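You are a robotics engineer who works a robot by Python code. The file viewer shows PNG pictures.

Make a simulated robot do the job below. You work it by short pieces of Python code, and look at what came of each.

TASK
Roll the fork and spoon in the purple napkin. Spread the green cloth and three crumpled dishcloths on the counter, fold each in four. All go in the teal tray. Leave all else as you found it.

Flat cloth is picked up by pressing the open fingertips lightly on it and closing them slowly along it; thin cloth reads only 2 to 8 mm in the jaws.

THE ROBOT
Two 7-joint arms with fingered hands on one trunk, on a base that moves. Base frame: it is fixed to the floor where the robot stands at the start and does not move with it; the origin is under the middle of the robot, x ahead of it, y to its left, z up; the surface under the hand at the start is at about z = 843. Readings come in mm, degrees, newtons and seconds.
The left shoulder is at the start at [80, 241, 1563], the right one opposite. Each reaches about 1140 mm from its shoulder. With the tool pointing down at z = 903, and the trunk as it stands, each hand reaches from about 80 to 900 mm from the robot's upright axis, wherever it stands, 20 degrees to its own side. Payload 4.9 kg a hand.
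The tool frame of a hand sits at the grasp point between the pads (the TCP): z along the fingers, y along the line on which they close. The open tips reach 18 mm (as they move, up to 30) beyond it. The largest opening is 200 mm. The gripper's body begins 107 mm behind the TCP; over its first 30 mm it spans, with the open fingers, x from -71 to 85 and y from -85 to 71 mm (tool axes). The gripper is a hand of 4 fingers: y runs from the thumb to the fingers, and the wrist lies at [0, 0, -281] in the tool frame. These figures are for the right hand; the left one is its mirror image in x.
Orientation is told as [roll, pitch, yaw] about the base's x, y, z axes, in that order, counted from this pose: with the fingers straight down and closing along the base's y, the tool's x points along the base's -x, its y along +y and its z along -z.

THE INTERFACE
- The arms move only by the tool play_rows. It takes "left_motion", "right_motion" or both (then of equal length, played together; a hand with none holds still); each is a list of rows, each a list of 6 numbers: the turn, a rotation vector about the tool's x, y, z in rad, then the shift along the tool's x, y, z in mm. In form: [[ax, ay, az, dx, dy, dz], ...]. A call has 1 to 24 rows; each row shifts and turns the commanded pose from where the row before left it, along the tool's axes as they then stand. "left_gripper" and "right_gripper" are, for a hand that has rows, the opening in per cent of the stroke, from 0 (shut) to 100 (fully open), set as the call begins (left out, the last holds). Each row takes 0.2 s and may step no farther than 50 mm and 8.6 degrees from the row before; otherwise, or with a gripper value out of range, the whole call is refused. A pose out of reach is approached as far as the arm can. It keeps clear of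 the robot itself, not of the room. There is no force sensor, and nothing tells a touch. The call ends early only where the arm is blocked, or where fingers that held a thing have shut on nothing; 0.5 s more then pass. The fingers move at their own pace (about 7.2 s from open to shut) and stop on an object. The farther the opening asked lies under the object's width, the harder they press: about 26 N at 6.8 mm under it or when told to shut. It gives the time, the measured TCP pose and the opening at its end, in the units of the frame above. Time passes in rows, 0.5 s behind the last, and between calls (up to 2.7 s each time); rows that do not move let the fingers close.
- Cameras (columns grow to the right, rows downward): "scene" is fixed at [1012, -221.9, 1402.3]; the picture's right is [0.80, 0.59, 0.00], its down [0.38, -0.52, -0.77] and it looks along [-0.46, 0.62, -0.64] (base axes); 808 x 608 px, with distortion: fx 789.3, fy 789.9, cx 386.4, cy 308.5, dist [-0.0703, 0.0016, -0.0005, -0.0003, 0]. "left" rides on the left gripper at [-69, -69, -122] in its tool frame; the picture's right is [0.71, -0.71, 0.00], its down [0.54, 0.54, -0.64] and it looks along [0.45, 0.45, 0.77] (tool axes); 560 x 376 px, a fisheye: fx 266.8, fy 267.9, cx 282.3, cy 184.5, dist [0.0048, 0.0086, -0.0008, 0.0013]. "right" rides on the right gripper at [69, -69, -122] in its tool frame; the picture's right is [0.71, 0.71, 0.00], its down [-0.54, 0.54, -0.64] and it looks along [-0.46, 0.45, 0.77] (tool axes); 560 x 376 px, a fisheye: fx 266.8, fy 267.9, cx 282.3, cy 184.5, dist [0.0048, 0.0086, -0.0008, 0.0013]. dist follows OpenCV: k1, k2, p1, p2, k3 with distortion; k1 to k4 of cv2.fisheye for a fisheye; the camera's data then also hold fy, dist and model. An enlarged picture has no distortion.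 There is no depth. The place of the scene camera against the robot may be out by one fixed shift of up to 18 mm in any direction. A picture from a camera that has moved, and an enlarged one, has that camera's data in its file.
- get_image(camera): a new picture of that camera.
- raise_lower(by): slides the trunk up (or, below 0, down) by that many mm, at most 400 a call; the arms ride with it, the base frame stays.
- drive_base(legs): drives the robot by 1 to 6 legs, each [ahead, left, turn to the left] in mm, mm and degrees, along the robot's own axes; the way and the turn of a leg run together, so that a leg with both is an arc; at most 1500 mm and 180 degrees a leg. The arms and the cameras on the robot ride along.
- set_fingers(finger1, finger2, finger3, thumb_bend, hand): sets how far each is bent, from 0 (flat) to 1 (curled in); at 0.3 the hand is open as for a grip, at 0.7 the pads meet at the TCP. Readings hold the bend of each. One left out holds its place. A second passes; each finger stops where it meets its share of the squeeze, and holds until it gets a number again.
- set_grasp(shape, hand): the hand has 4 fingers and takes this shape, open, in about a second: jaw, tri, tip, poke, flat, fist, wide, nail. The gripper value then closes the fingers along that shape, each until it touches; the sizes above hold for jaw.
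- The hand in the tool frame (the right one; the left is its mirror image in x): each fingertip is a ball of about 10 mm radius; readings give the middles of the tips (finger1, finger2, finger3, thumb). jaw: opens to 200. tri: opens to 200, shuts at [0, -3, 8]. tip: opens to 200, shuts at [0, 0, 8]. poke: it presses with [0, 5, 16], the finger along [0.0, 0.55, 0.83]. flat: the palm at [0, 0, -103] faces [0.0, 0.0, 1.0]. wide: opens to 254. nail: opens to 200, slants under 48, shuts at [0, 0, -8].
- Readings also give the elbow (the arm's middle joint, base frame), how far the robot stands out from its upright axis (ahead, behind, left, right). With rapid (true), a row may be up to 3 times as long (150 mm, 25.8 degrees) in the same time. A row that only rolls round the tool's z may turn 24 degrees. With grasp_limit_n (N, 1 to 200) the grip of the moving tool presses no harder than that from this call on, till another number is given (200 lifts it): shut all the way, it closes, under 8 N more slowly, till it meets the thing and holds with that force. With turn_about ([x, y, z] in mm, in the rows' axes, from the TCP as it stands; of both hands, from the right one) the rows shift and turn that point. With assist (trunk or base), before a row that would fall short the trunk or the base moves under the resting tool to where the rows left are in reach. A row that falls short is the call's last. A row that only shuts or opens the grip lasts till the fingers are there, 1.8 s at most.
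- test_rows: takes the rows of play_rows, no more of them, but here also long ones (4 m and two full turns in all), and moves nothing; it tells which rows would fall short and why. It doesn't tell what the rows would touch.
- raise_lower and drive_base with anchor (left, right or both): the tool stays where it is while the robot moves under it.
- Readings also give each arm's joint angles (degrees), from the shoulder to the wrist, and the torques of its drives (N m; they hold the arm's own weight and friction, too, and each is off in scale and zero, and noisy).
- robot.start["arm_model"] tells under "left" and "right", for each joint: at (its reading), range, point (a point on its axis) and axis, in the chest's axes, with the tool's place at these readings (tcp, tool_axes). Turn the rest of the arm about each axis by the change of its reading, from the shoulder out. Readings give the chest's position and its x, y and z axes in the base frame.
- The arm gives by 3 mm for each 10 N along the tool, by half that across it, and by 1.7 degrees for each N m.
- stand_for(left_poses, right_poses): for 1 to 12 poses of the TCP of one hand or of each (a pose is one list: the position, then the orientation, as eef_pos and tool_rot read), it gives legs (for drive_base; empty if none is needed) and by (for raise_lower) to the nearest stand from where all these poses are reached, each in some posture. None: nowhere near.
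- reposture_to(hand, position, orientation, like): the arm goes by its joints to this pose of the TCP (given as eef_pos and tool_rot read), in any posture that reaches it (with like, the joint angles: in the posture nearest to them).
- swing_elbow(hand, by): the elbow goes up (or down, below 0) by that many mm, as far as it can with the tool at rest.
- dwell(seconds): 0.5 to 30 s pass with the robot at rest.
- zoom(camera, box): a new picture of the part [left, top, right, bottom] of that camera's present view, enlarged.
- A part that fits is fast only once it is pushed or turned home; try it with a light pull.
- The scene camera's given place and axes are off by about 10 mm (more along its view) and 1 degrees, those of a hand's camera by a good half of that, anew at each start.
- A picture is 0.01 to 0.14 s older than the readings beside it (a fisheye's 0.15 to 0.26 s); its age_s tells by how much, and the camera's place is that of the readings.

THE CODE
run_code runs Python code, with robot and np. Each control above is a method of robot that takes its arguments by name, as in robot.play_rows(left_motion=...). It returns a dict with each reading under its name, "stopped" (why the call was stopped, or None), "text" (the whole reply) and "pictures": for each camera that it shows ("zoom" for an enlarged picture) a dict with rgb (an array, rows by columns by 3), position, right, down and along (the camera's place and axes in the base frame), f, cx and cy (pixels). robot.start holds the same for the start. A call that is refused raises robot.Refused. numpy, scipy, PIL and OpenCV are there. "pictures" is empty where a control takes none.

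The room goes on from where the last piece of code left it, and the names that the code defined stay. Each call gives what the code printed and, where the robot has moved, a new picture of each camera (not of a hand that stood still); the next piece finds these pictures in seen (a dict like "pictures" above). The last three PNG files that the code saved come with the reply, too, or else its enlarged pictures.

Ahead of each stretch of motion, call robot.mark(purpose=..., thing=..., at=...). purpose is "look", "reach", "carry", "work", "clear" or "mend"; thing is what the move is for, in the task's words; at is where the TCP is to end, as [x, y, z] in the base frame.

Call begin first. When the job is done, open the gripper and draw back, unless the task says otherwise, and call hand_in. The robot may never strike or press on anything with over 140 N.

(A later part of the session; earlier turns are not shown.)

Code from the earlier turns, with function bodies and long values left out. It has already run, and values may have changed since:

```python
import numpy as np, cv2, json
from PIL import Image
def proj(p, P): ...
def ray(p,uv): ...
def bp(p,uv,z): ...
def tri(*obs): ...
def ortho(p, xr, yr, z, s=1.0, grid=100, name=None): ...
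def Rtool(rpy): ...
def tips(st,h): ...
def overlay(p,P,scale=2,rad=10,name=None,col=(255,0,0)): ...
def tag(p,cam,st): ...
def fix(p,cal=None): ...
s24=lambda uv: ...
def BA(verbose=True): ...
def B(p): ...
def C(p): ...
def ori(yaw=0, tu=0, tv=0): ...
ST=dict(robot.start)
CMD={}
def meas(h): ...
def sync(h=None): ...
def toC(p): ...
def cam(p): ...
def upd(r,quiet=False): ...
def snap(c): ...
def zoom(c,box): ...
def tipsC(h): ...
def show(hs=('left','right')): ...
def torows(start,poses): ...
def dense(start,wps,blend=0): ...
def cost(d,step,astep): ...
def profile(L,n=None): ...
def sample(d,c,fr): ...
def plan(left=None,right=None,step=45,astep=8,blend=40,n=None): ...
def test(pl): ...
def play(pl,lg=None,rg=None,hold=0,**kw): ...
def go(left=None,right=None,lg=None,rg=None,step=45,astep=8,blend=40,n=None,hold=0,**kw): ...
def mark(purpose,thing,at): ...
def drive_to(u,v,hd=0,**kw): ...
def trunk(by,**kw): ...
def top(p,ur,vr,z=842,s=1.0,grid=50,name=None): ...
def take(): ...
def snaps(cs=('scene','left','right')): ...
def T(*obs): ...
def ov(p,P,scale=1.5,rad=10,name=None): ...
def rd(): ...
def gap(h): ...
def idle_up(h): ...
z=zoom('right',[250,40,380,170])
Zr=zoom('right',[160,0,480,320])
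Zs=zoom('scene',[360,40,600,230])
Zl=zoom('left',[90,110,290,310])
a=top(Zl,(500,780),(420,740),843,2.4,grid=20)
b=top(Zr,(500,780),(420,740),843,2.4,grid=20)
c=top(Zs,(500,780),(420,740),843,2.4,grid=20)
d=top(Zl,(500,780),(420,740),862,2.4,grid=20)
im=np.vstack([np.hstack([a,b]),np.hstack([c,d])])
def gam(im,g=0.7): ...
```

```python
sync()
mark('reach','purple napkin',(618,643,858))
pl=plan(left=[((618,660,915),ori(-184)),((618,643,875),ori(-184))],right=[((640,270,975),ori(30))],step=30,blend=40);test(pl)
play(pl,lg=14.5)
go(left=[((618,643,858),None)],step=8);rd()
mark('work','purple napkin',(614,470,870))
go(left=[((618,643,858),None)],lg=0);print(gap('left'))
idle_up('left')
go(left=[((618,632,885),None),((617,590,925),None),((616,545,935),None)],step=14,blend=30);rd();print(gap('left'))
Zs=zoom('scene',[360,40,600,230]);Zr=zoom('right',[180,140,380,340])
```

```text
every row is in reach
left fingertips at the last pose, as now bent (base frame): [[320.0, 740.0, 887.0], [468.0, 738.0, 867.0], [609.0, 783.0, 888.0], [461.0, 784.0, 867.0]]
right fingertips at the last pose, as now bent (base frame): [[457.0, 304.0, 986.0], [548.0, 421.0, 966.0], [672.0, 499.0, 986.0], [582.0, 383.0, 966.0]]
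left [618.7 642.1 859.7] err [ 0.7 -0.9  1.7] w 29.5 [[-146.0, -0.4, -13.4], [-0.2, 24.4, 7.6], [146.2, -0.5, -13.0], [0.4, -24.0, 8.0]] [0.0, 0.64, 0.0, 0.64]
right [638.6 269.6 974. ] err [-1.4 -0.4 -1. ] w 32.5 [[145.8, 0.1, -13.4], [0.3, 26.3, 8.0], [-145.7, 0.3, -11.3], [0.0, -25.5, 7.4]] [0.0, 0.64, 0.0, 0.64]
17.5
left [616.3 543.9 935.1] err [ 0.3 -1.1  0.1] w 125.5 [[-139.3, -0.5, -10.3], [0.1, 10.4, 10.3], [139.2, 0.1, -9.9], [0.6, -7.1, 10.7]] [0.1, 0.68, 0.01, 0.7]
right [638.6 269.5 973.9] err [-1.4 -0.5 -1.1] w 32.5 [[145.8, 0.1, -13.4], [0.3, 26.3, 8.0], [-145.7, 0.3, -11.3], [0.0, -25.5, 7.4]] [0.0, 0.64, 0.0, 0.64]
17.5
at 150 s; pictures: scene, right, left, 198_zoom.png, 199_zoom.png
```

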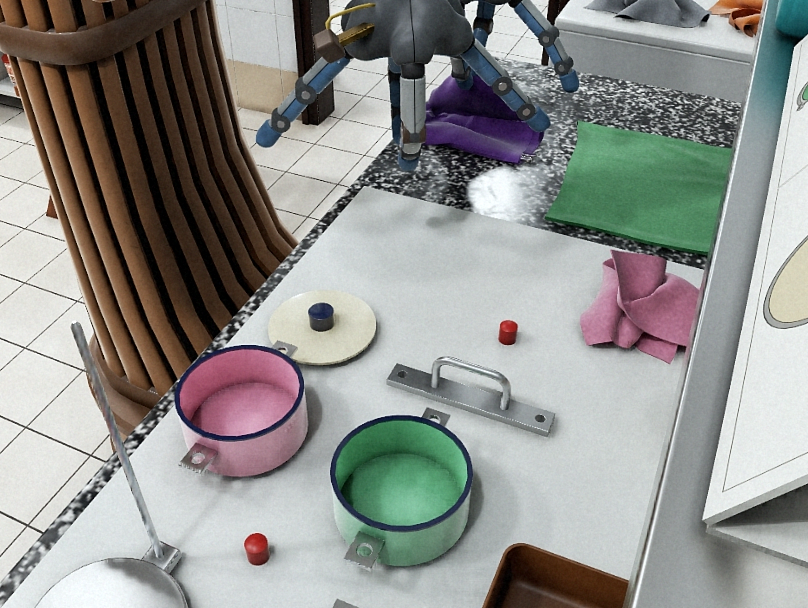

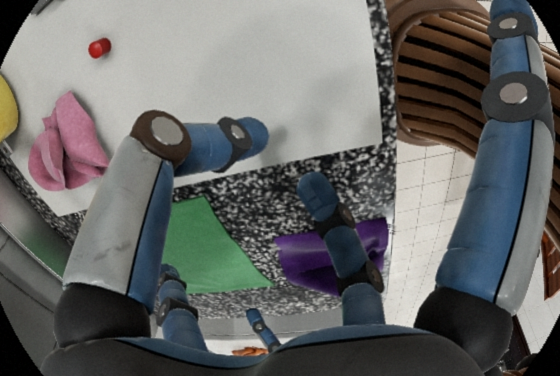

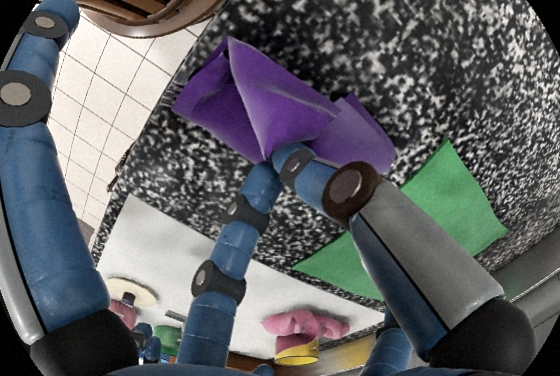

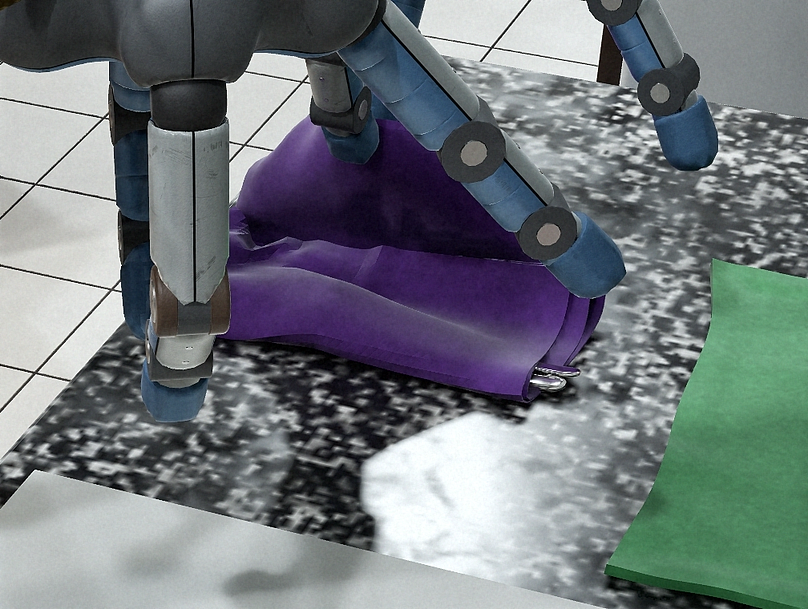

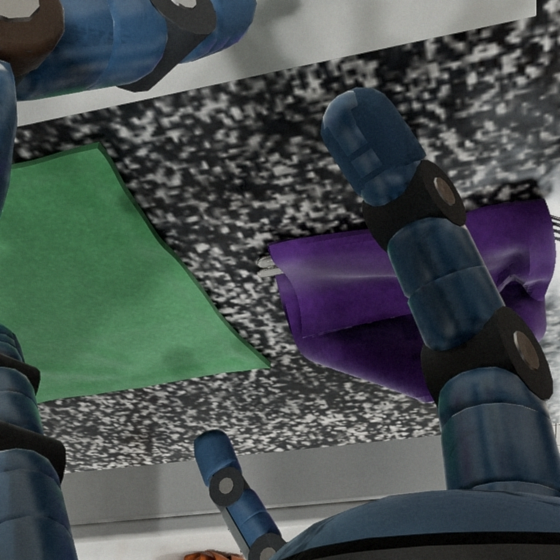

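```python
go(left=[((615,505,922),None),((614,475,895),None),((613,460,868),None)],step=10,blend=20);rd();print(gap('left'))
Zs=zoom('scene',[360,40,600,230]);Zr=zoom('right',[180,140,420,380]);Zl=zoom('left',[150,20,430,280])
```

```text
left [613.8 459.1 868. ] err [ 0.8 -0.9  0. ] w 125.5 [[-139.3, -0.5, -10.3], [-0.7, 10.7, 11.3], [139.2, 0.1, -9.9], [0.6, -7.1, 10.7]] [0.1, 0.68, 0.01, 0.7]
right [638.5 269.4 973.8] err [-1.5 -0.6 -1.2] w 32.5 [[145.8, 0.1, -13.4], [0.3, 26.3, 8.0], [-145.7, 0.3, -11.3], [0.0, -25.5, 7.4]] [0.0, 0.64, 0.0, 0.64]
17.9
Traceback (most recent call last):
  File "code56", line 3, in <module>
    Zs=zoom('scene',[360,40,600,230]);Zr=zoom('right',[180,140,420,380]);Zl=zoom('left',[150,20,430,280])
                                         ~~~~^^^^^^^^^^^^^^^^^^^^^^^^^^^
  File "code10", line 30, in zoom
    def zoom(c,box): return tag(robot.zoom(camera=c,box=[int(b) for b in box])['pictures']['zoom'],c,ST)
                                ~~~~~~~~~~^^^^^^^^^^^^^^^^^^^^^^^^^^^^^^^^^^^^
Refused: 380 is not a number from 0 to 376
at 153 s; pictures: scene, left, 202_zoom.png
```

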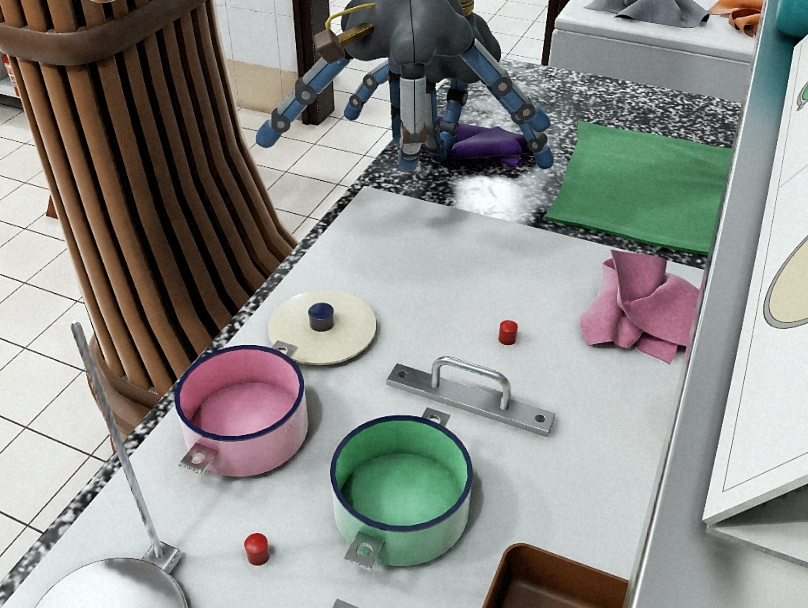

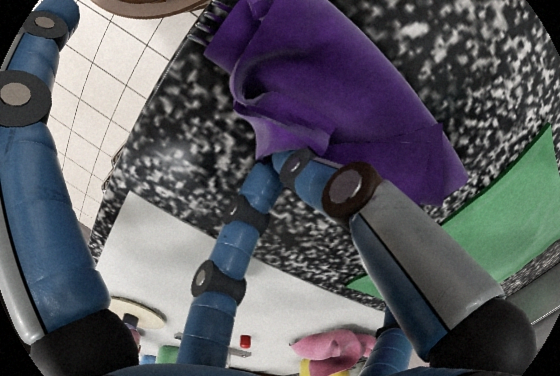

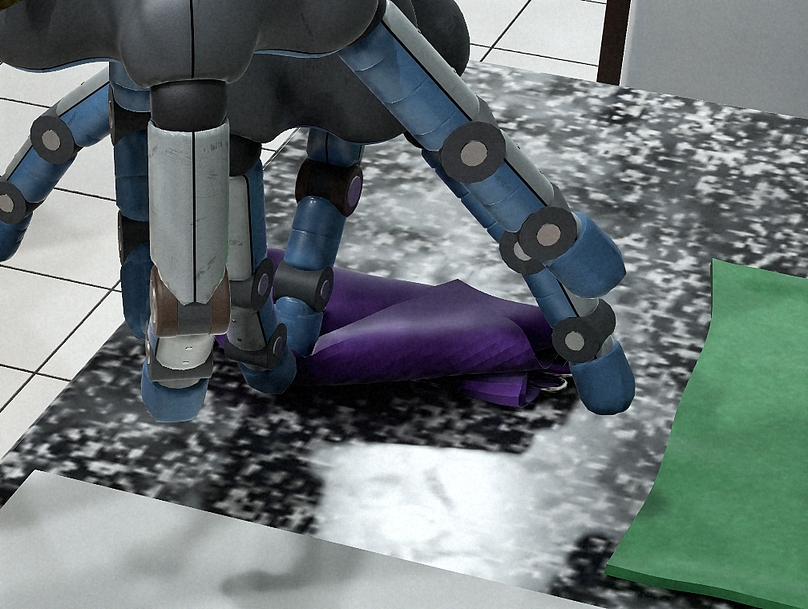

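```python
def zoom(c,box):
    W,H=(808,608) if c=='scene' else (560,376)
    b=[int(np.clip(box[0],0,W)),int(np.clip(box[1],0,H)),int(np.clip(box[2],0,W)),int(np.clip(box[3],0,H))]
    return tag(robot.zoom(camera=c,box=b)['pictures']['zoom'],c,ST)
go(left=[((613,454,864),None)],step=5)
mark('clear','purple napkin',(615,500,930))
go(left=[((613,442,864),None)],lg=11,n=6)
go(left=[((613,432,872),None),((615,440,915),None),((618,505,935),None)],step=18,blend=20,lg=32);rd()
Zs=zoom('scene',[360,40,600,230]);Zr=zoom('right',[180,140,420,376]);Zl=zoom('left',[120,0,420,300])
```

```text
left [617.7 503.4 935.1] err [-0.3 -1.6  0.1] w 63.2 [[-146.1, -0.2, -12.3], [0.0, 42.3, 7.7], [146.4, 0.4, -12.9], [-0.4, -41.6, 7.7]] [0.0, 0.57, 0.0, 0.58]
right [638.6 269.5 973.9] err [-1.4 -0.5 -1.1] w 32.5 [[145.8, 0.1, -13.4], [0.3, 26.3, 8.0], [-145.7, 0.3, -11.3], [0.0, -25.5, 7.4]] [0.0, 0.64, 0.0, 0.64]
at 157 s; pictures: scene, left, 207_zoom.png, 208_zoom.png, 209_zoom.png
```

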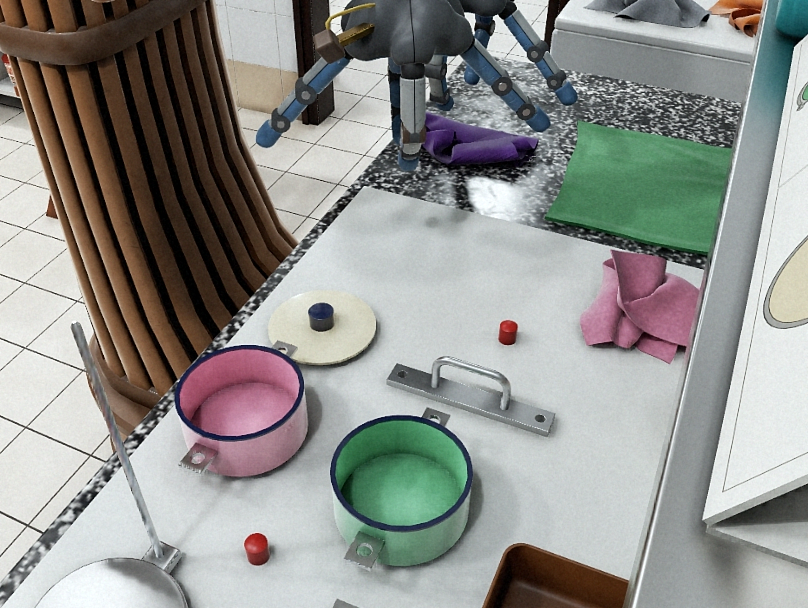

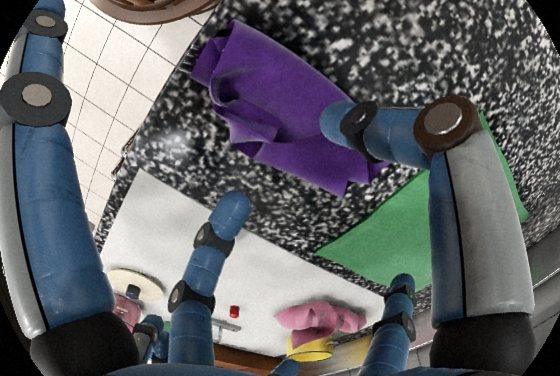

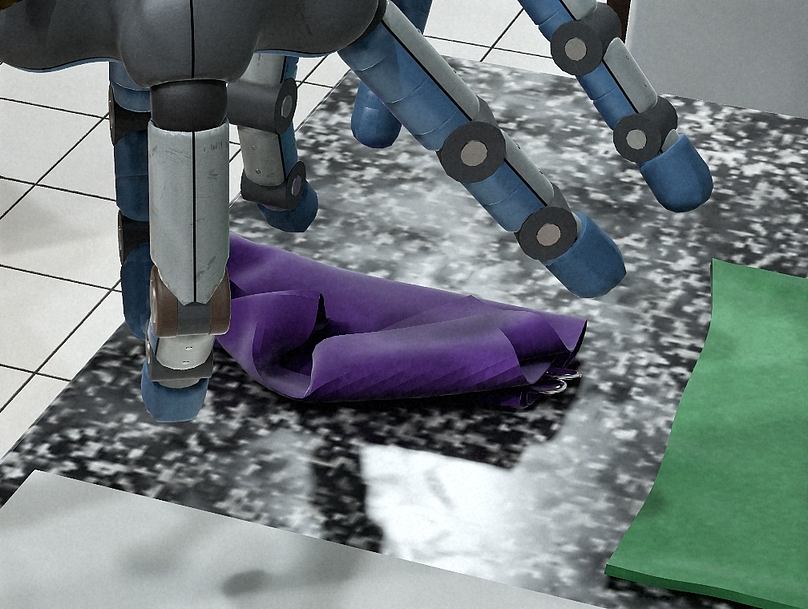

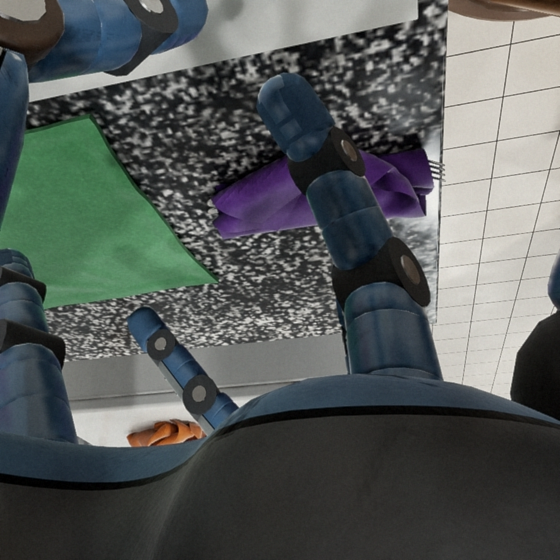

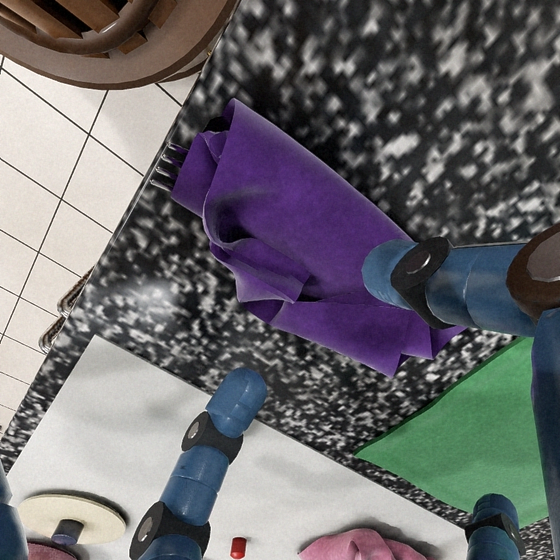

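```python
z1=zoom('left',[180,10,300,170]);z2=zoom('left',[270,90,400,220]);z3=zoom('scene',[415,100,545,185])
Image.fromarray(gam(np.hstack([z1['rgb'],z2['rgb']]),0.6)).save('a.png');Image.fromarray(gam(z3['rgb'],0.6)).save('b.png')
im=np.hstack([top(p,(510,760),(420,600),865,3,grid=20) for p in(Zl,z3,Zr)]);Image.fromarray(gam(im,0.6)).save('c.png')
```

```text
at 157 s; pictures: a.png, b.png, c.png
```

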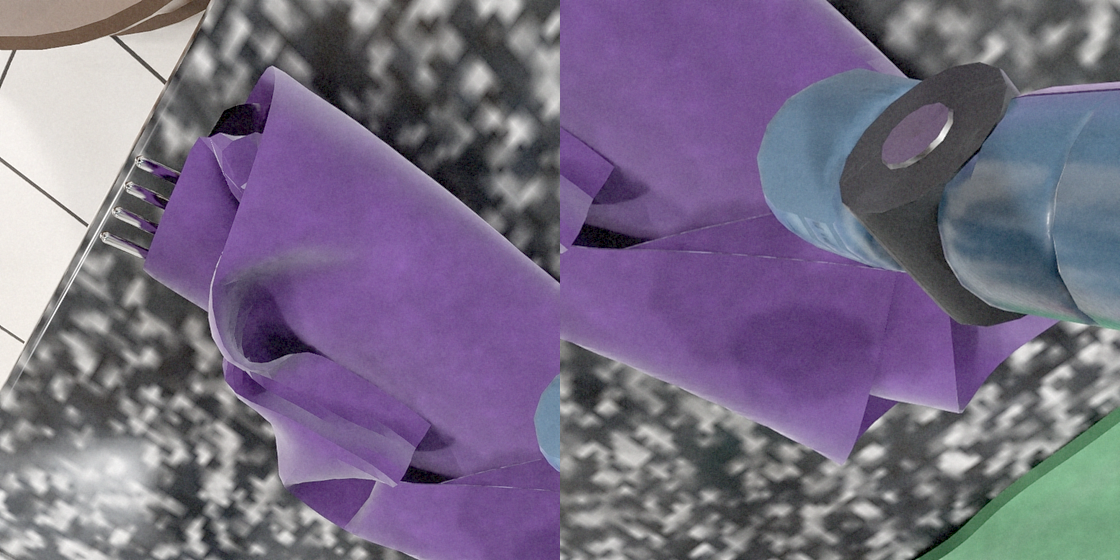

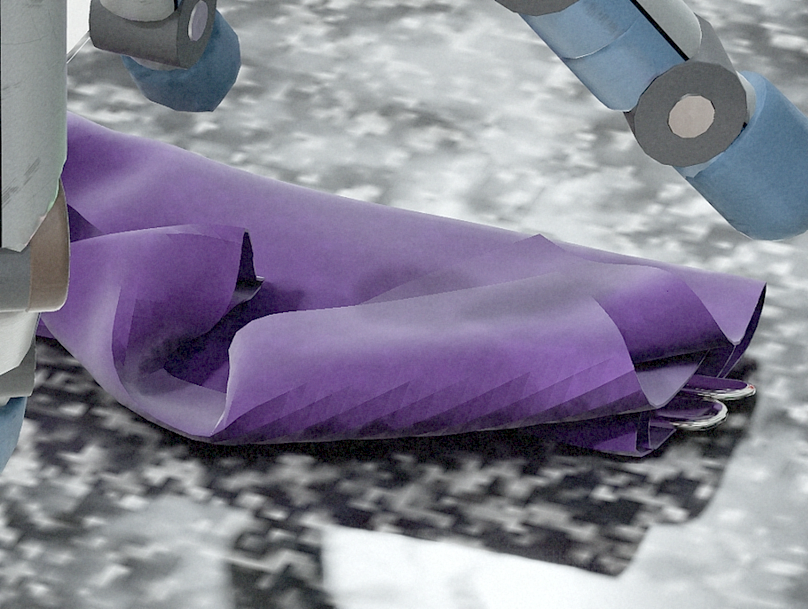

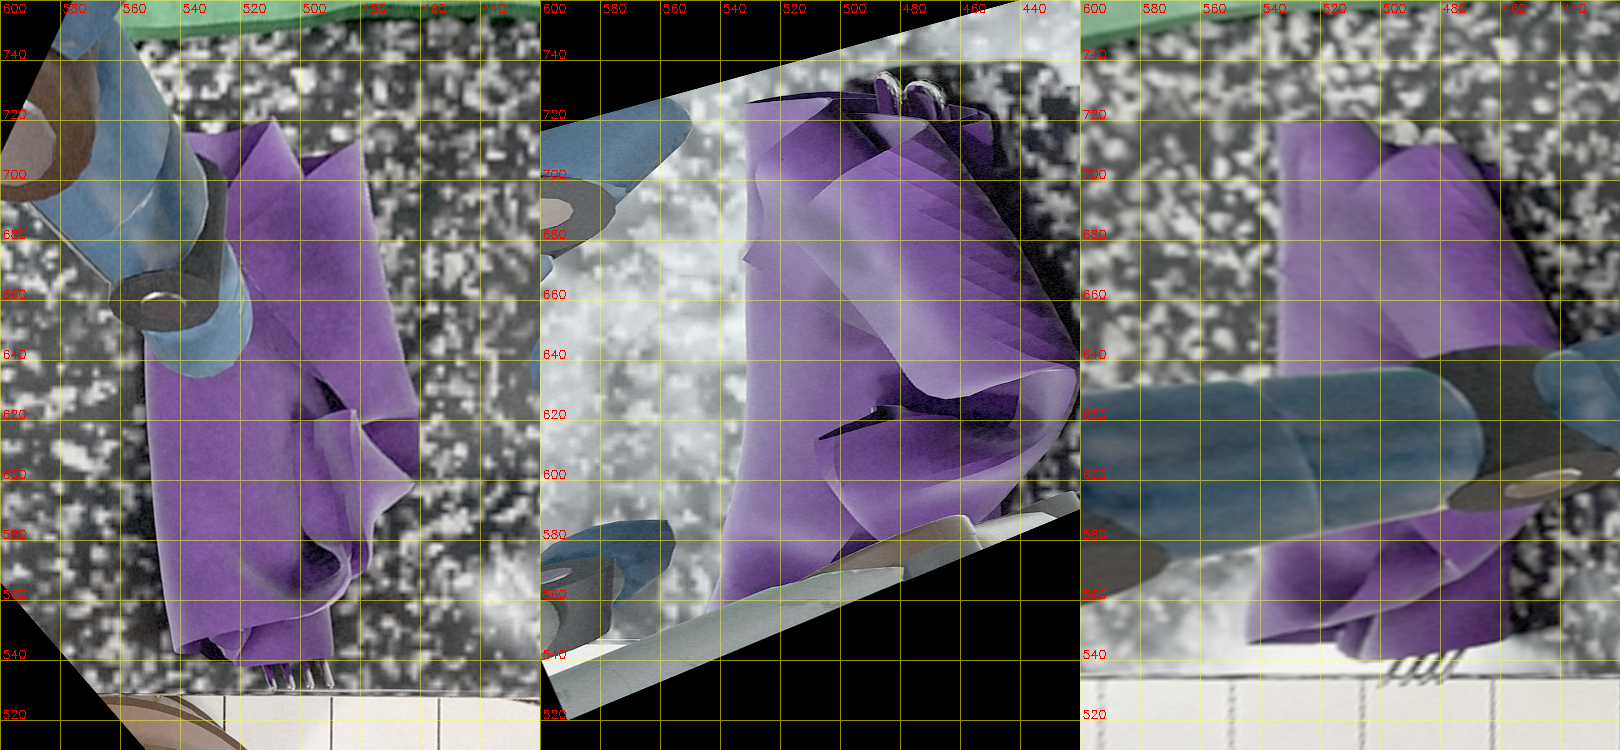

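```python
sync('left')
mark('work','purple napkin',(620,440,866))
pl=plan(left=[((620,530,905),ori(-94))],step=20,astep=7);test(pl)
play(pl,lg=18)
go(left=[((620,530,880),None)],step=8);rd()
go(left=[((620,480,879),None),((620,462,870),None),((620,436,865),None)],step=7.5,blend=10,lg=53);rd()
go(left=[((620,430,880),None),((620,470,930),None)],step=18,blend=10)
z3=zoom('scene',[400,90,560,200]);Zl=zoom('left',[100,0,420,300]);Zr=zoom('right',[250,180,420,330])
```

```text
every row is in reach
left fingertips at the last pose, as now bent (base frame): [[513.0, 508.0, 917.0], [532.0, 659.0, 897.0], [469.0, 797.0, 918.0], [449.0, 646.0, 897.0]]
left [620.8 530.  880.3] err [ 0.8 -0.   0.3] w 35.8 [[-145.7, 0.5, -11.9], [0.0, 27.0, 7.8], [146.4, 0.4, -12.9], [0.4, -27.9, 7.9]] [0.0, 0.63, 0.0, 0.63]
right [638.6 269.4 973.7] err [-1.4 -0.6 -1.3] w 32.5 [[145.8, 0.1, -13.4], [0.3, 26.3, 8.0], [-145.7, 0.3, -11.3], [0.0, -25.5, 7.4]] [0.0, 0.64, 0.0, 0.64]
left [621.5 436.4 864.8] err [ 1.5  0.4 -0.2] w 105.8 [[-145.7, 0.5, -11.9], [0.1, 62.8, 7.9], [146.4, 0.4, -12.9], [0.4, -63.2, 7.7]] [0.0, 0.49, 0.0, 0.49]
right [638.7 269.5 973.7] err [-1.3 -0.5 -1.3] w 32.5 [[145.8, 0.1, -13.4], [0.3, 26.3, 8.0], [-145.7, 0.3, -11.3], [0.0, -25.5, 7.4]] [0.0, 0.64, 0.0, 0.64]
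at 167 s; pictures: scene, left, 219_zoom.png, 220_zoom.png, 221_zoom.png
```

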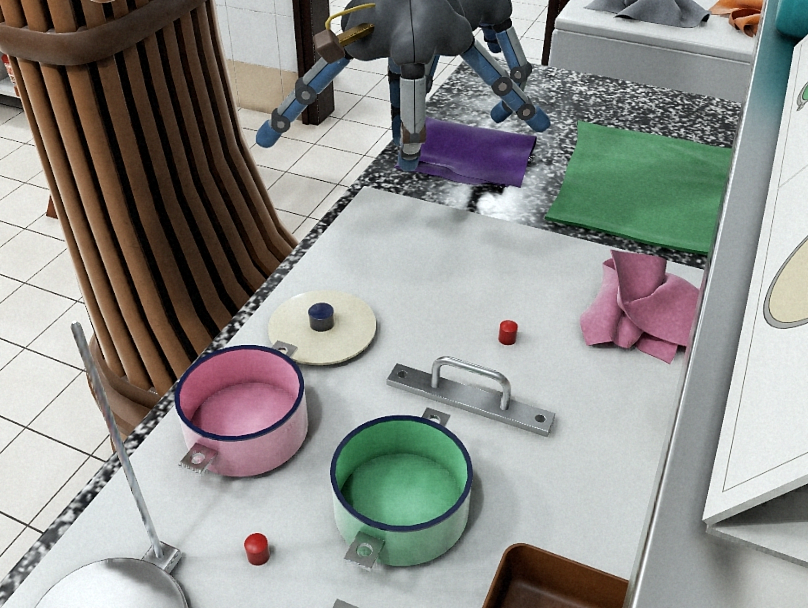

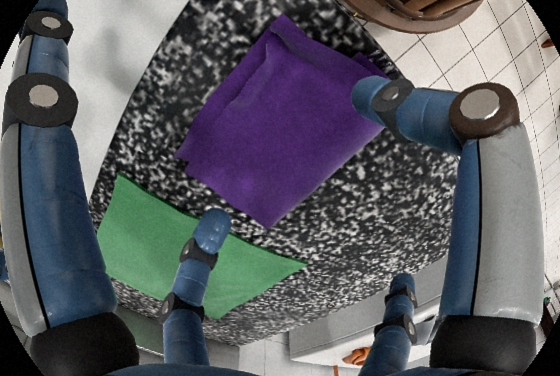

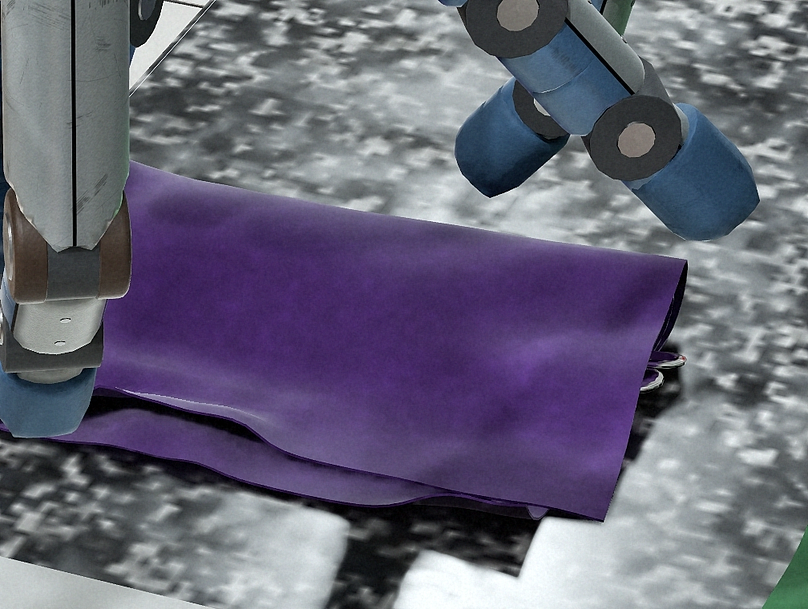

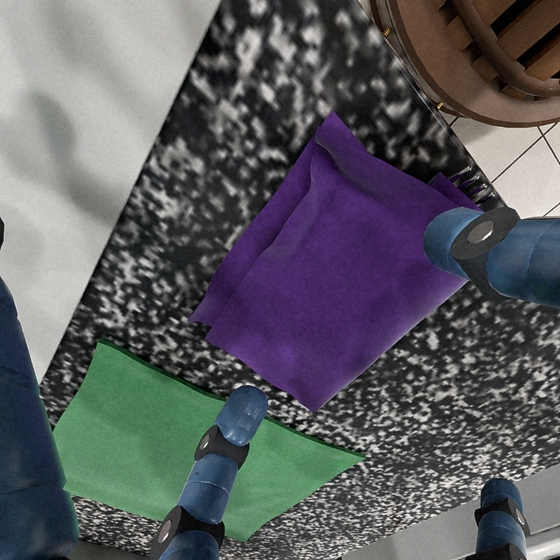

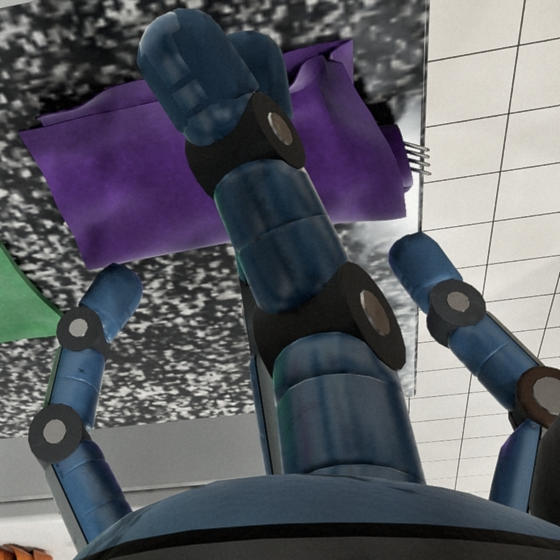

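```python
ims=[np.hstack([top(p,(510,760),(400,600),z,2.6,grid=20) for p in(Zl,z3,Zr)]) for z in(843,860)];Image.fromarray(gam(np.vstack(ims),0.6)).save('c.png')
z4=zoom('left',[330,30,420,110]);z5=zoom('scene',[490,115,560,190]);z6=zoom('right',[345,195,400,250])
Image.fromarray(gam(np.hstack([z4['rgb'],cv2.resize(z5['rgb'],(743,560)),z6['rgb']]),0.6)).save('a.png')
```

```text
at 167 s; pictures: c.png, a.png
```

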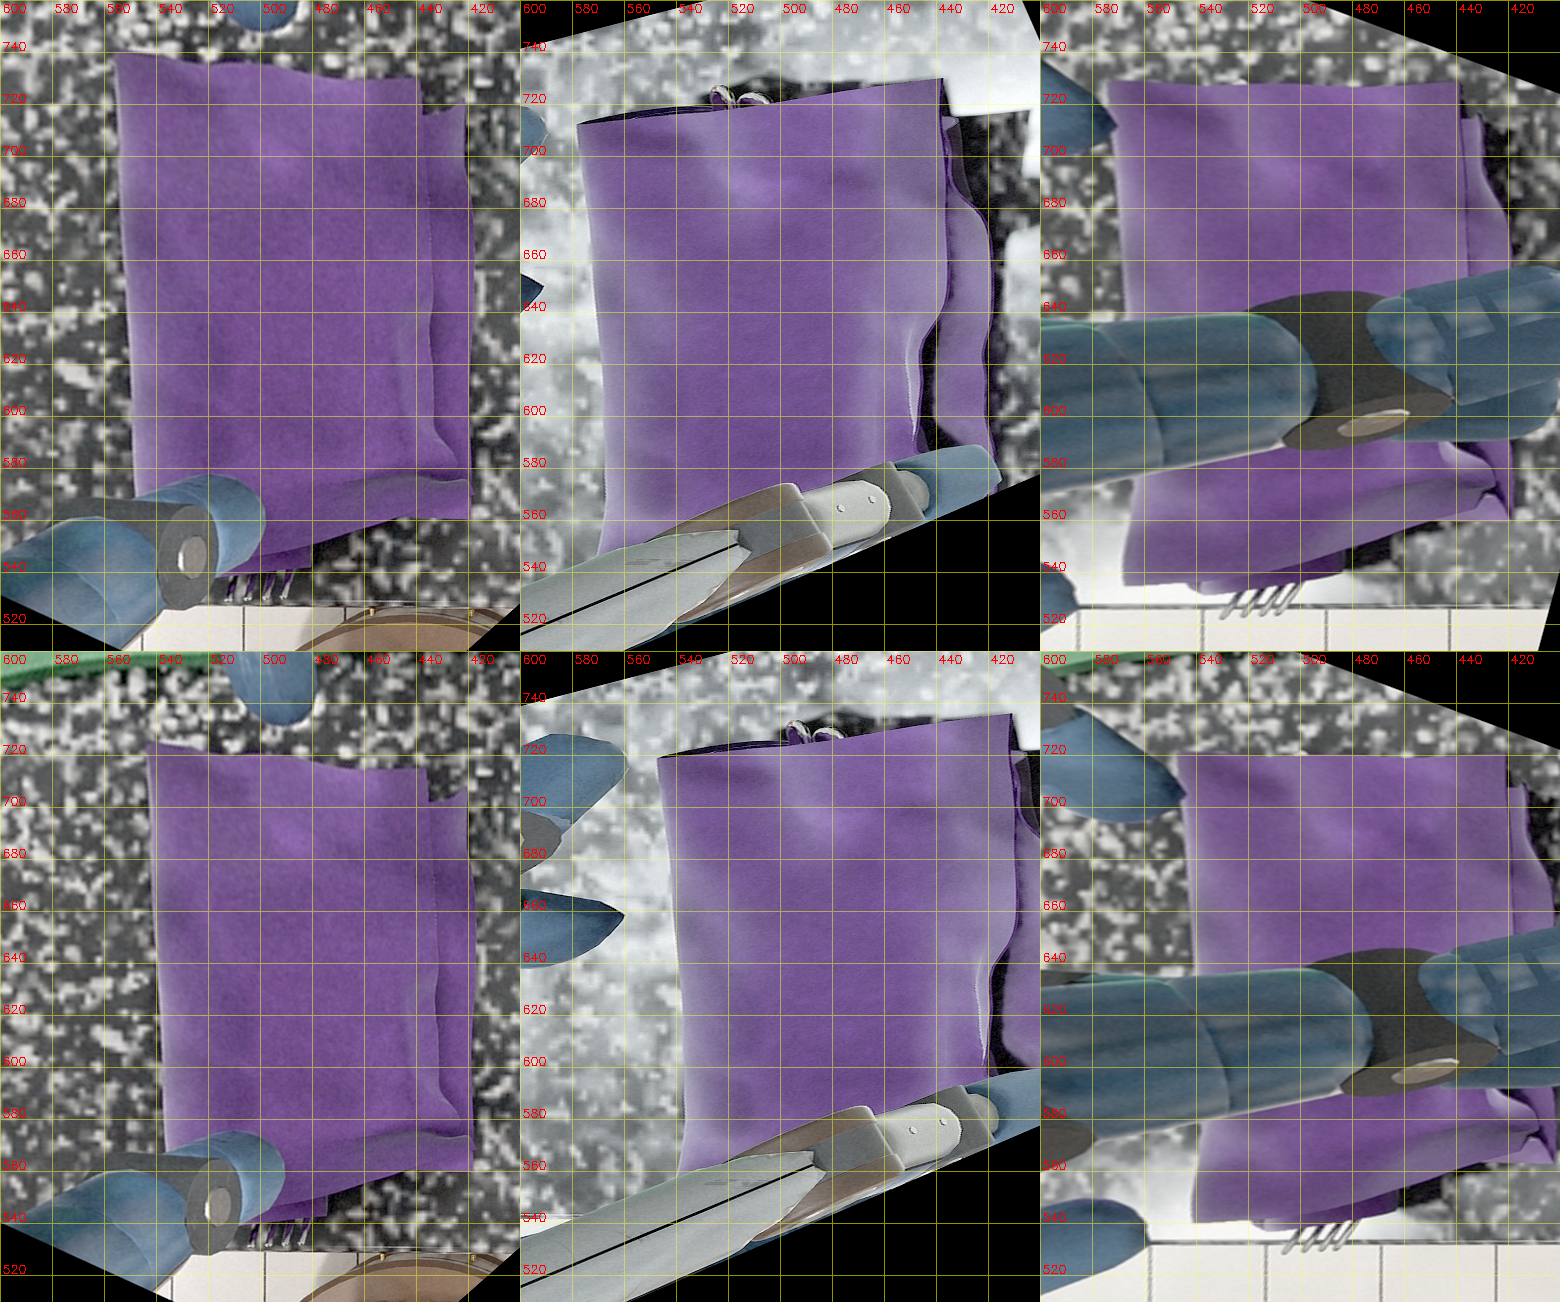

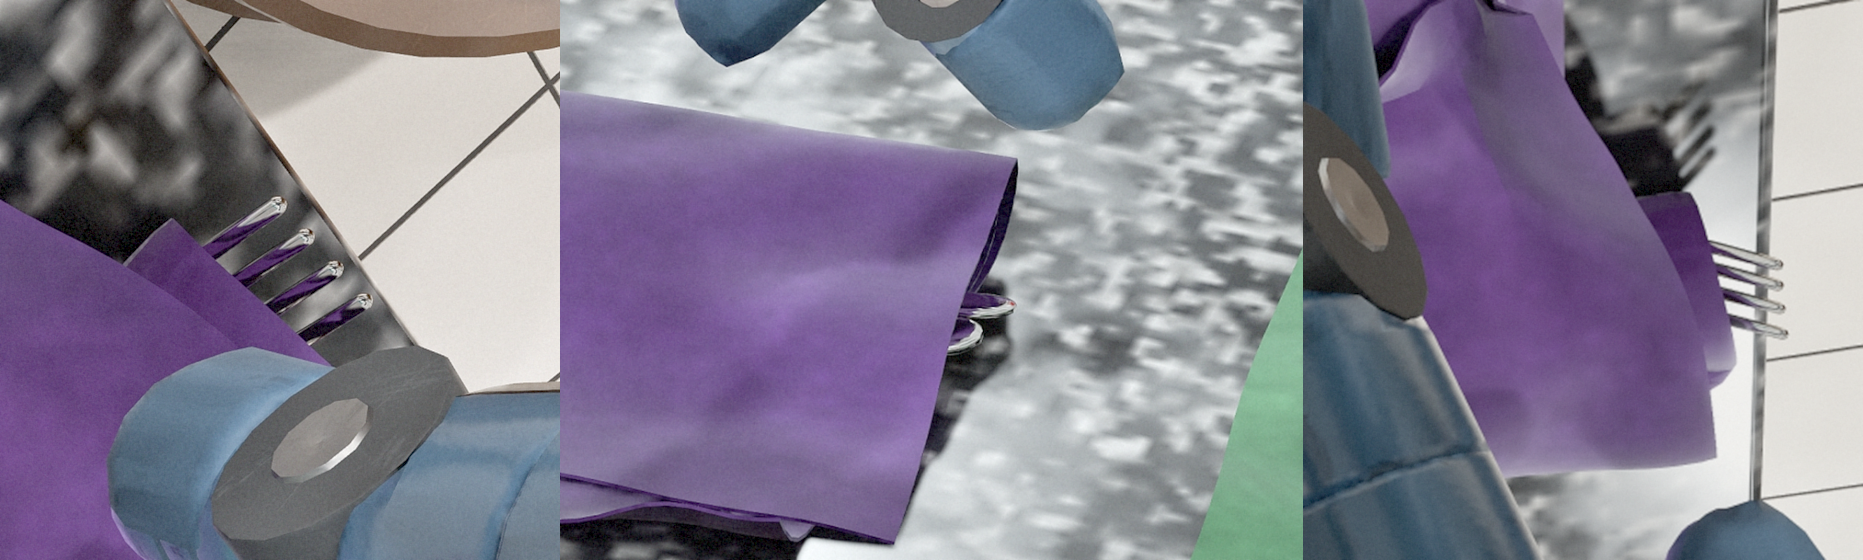

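```python
sync()
mark('reach','napkin roll',(619,511,863))
pl=plan(left=[((620,520,975),ori(-100)),((640,830,1060),ori(-184))],right=[((640,290,965),ori(20)),((619,500,915),ori(-3)),((619,511,900),ori(-3))],step=35,blend=40)
# let the left lead
pl['right']=[CMD['right']]*3+pl['right'];pl['left']=pl['left']+[pl['left'][-1]]*3
test(pl);play(pl,rg=34,lg=16)
go(right=[((619,511,863),None)],step=10);rd()
go(right=[((619,511,863),None)],rg=0);
if ST['right_width']>25: go(right=[((619,511,863),None)],rg=0)
rd();print(gap('right'))
idle_up('right')
mark('carry','napkin roll',(1070,456,1195))
go(right=[((619,511,890),None)],step=7);rd();print(gap('right'))
Zs=zoom('scene',[380,60,580,210]);Zr=zoom('right',[130,0,450,320]);Zl=zoom('left',[100,160,260,320])
```

```text
every row is in reach
left fingertips at the last pose, as now bent (base frame): [[302.0, 929.0, 1071.0], [455.0, 888.0, 1051.0], [590.0, 971.0, 1073.0], [437.0, 1012.0, 1051.0]]
right fingertips at the last pose, as now bent (base frame): [[349.0, 609.0, 913.0], [489.0, 659.0, 891.0], [636.0, 657.0, 911.0], [498.0, 608.0, 892.0]]
left [ 640.9  831.  1059.4] err [ 0.9  1.  -0.6] w 31.5 [[-143.6, 0.4, -11.6], [0.3, 26.0, 8.2], [145.3, -0.2, -11.7], [0.6, -25.1, 8.5]] [0.0, 0.64, 0.0, 0.64]
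right [619.1 511.8 862.9] err [ 0.1  0.8 -0.1] w 68.2 [[145.8, 0.1, -13.4], [-0.2, 43.9, 8.3], [-145.7, 0.3, -11.3], [-0.8, -43.7, 8.6]] [0.0, 0.56, 0.0, 0.56]
left [ 640.9  831.  1059.4] err [ 0.9  1.  -0.6] w 31.5 [[-143.6, 0.4, -11.6], [0.3, 26.0, 8.2], [145.3, -0.2, -11.7], [0.6, -25.1, 8.5]] [0.0, 0.64, 0.0, 0.64]
right [618.8 511.3 863.5] err [-0.2  0.3  0.5] w 4.5 [[129.4, -0.1, -1.0], [0.8, 19.6, 9.2], [-130.2, 0.1, -0.5], [0.2, -8.0, 7.6]] [0.17, 0.66, 0.15, 0.7]
27.7
left [ 640.9  831.  1059.5] err [ 0.9  1.  -0.5] w 31.5 [[-143.6, 0.4, -11.6], [0.3, 26.0, 8.2], [145.3, -0.2, -11.7], [0.6, -25.1, 8.5]] [0.0, 0.64, 0.0, 0.64]
right [619.1 511.3 889.9] err [ 0.1  0.3 -0.1] w 125.8 [[140.0, -0.5, -9.8], [3.8, 15.3, 7.9], [-137.8, 0.3, -8.6], [0.4, -5.4, 6.6]] [0.04, 0.68, 0.11, 0.7]
21.0
at 180 s; pictures: scene, right, left, 232_zoom.png, 233_zoom.png, 234_zoom.png
```

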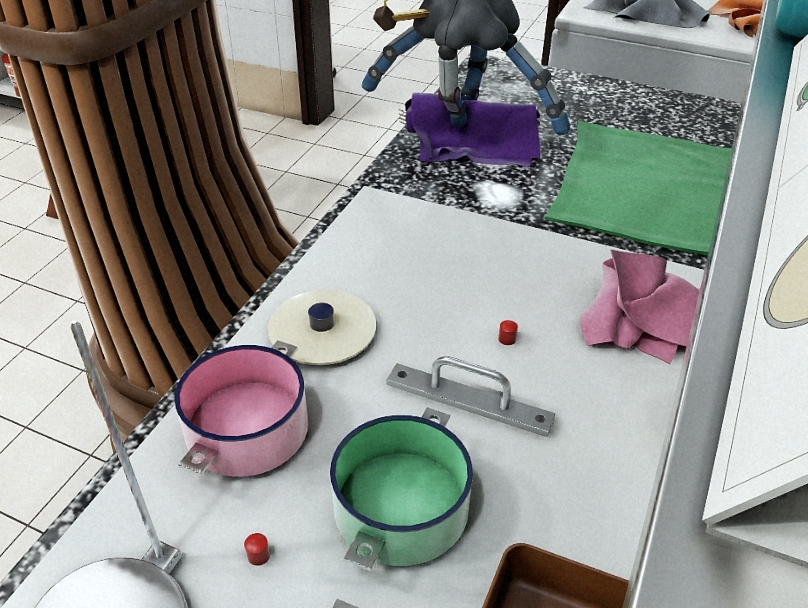

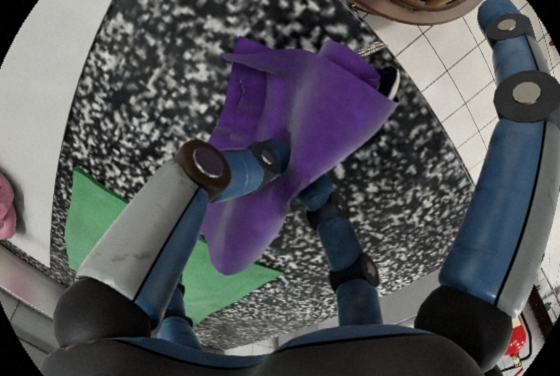

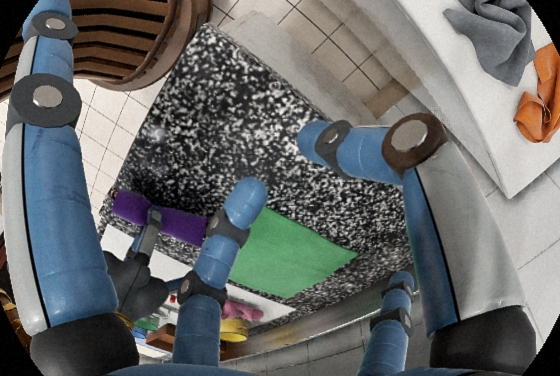

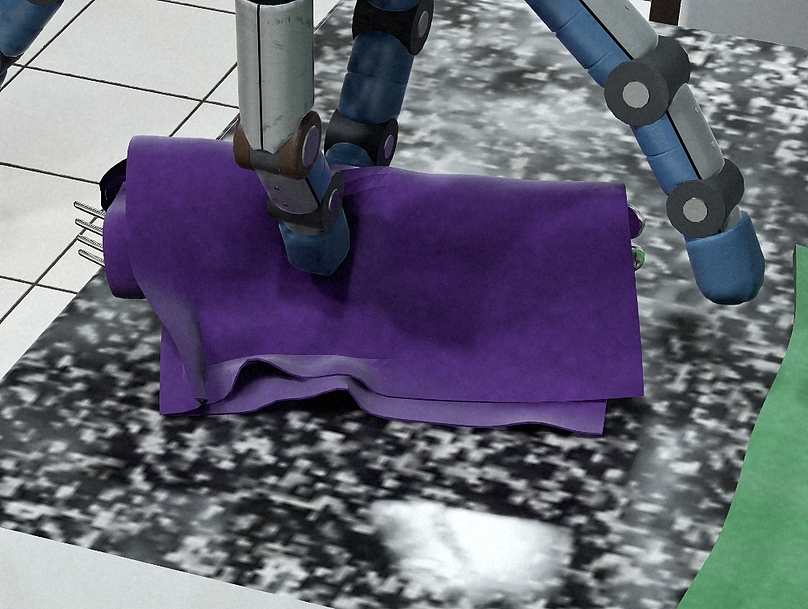

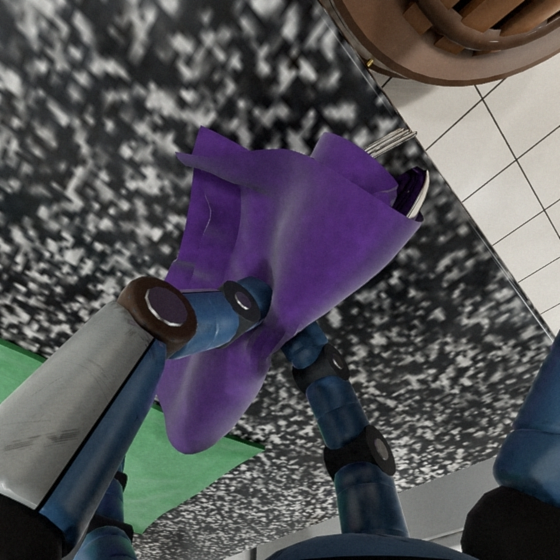

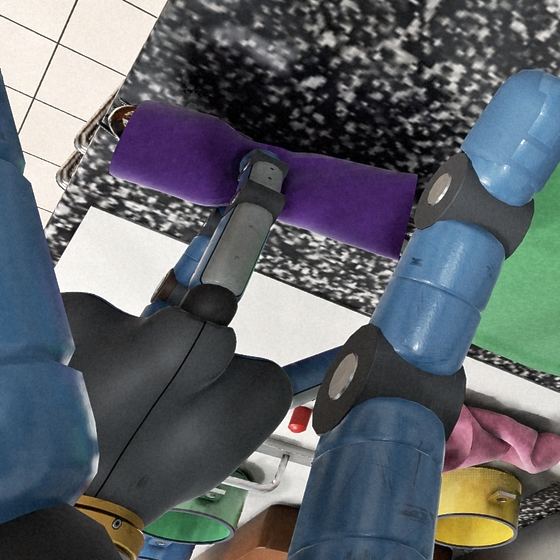

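```python
go(right=[((621,511,945),None)],step=12)
print(gap('right'));Zs=zoom('scene',[380,10,580,160])
r=trunk(200);show();print(gap('right'),ST['right_fingertips'])
pl=plan(right=[((700,480,1270),ori(-55,5)),((820,456,1340),ori(-90,10)),((1060,456,1335),ori(-90,10))],step=28,astep=6,blend=100)
print(len(pl['right']));test(pl)
test({'right':[((1110,456,1300),ori(-90,10)),((1110,456,1250),ori(-90,10)),((1065,456,1198),ori(-90,10))]})
Zr=zoom('right',[130,0,450,320])
```

```text
21.0
left tcp [ 641.   830.8 1258.3] err [0. 0. 0.] 0.0 w 31.5 tip q [-68.7, 30.7, 96.0, 123.0, -33.9, -115.1, -138.2] elbow [ 341.  579. 1397.]
right tcp [ 620.7  511.2 1144.3] err [0. 0. 0.] 0.0 w 125.8 fingers q [74.2, -4.9, -99.9, 107.2, -5.5, -107.8, -63.6] elbow [ 247.  346. 1339.]
t 184.3 base [145. 535.] -0.2 chest z 1783.5
21.0 [[140.0, -0.5, -9.8], [3.8, 15.3, 7.9], [-137.8, 0.3, -8.6], [0.4, -5.4, 6.6]]
25
right hand would fall short: row 9, 10, 11, 12, 13, 14, 15, 16, 17, 18, 19, 20, 21, 22, 23, 24 (row 9: the arm would meet the other arm; short by 9.0 mm and 3.0 degrees; another posture of the arm reaches the last pose; with assist the robot looks for a place from which the rows are in reach)
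right fingertips at the last pose, as now bent (base frame): [[905.0, 810.0, 1345.0], [952.0, 680.0, 1329.0], [965.0, 538.0, 1343.0], [932.0, 672.0, 1327.0]]
Traceback (most recent call last):
  File "code62", line 7, in <module>
    test({'right':[((1110,456,1300),ori(-90,10)),((1110,456,1250),ori(-90,10)),((1065,456,1198),ori(-90,10))]})
    ~~~~^^^^^^^^^^^^^^^^^^^^^^^^^^^^^^^^^^^^^^^^^^^^^^^^^^^^^^^^^^^^^^^^^^^^^^^^^^^^^^^^^^^^^^^^^^^^^^^^^^^^^^^
  File "code10", line 78, in test
    r=robot.test_rows(**{h+'_motion':torows(CMD[h],[pl[h][i] for i in idx]) for h in pl});print(r['text']);return r
                                     ~~~~~~^^^^^^^^^^^^^^^^^^^^^^^^^^^^^^^^
  File "code10", line 40, in torows
    rows.append([float(a) for a in np.r_[Rot.from_matrix(R.T@Q).as_rotvec(),R.T@(q-p)]]);p,R=q,Q
                                                                                 ~^~
TypeError: unsupported operand type(s) for -: 'tuple' and 'tuple'
at 184 s; pictures: scene, right, left, 237_zoom.png
```

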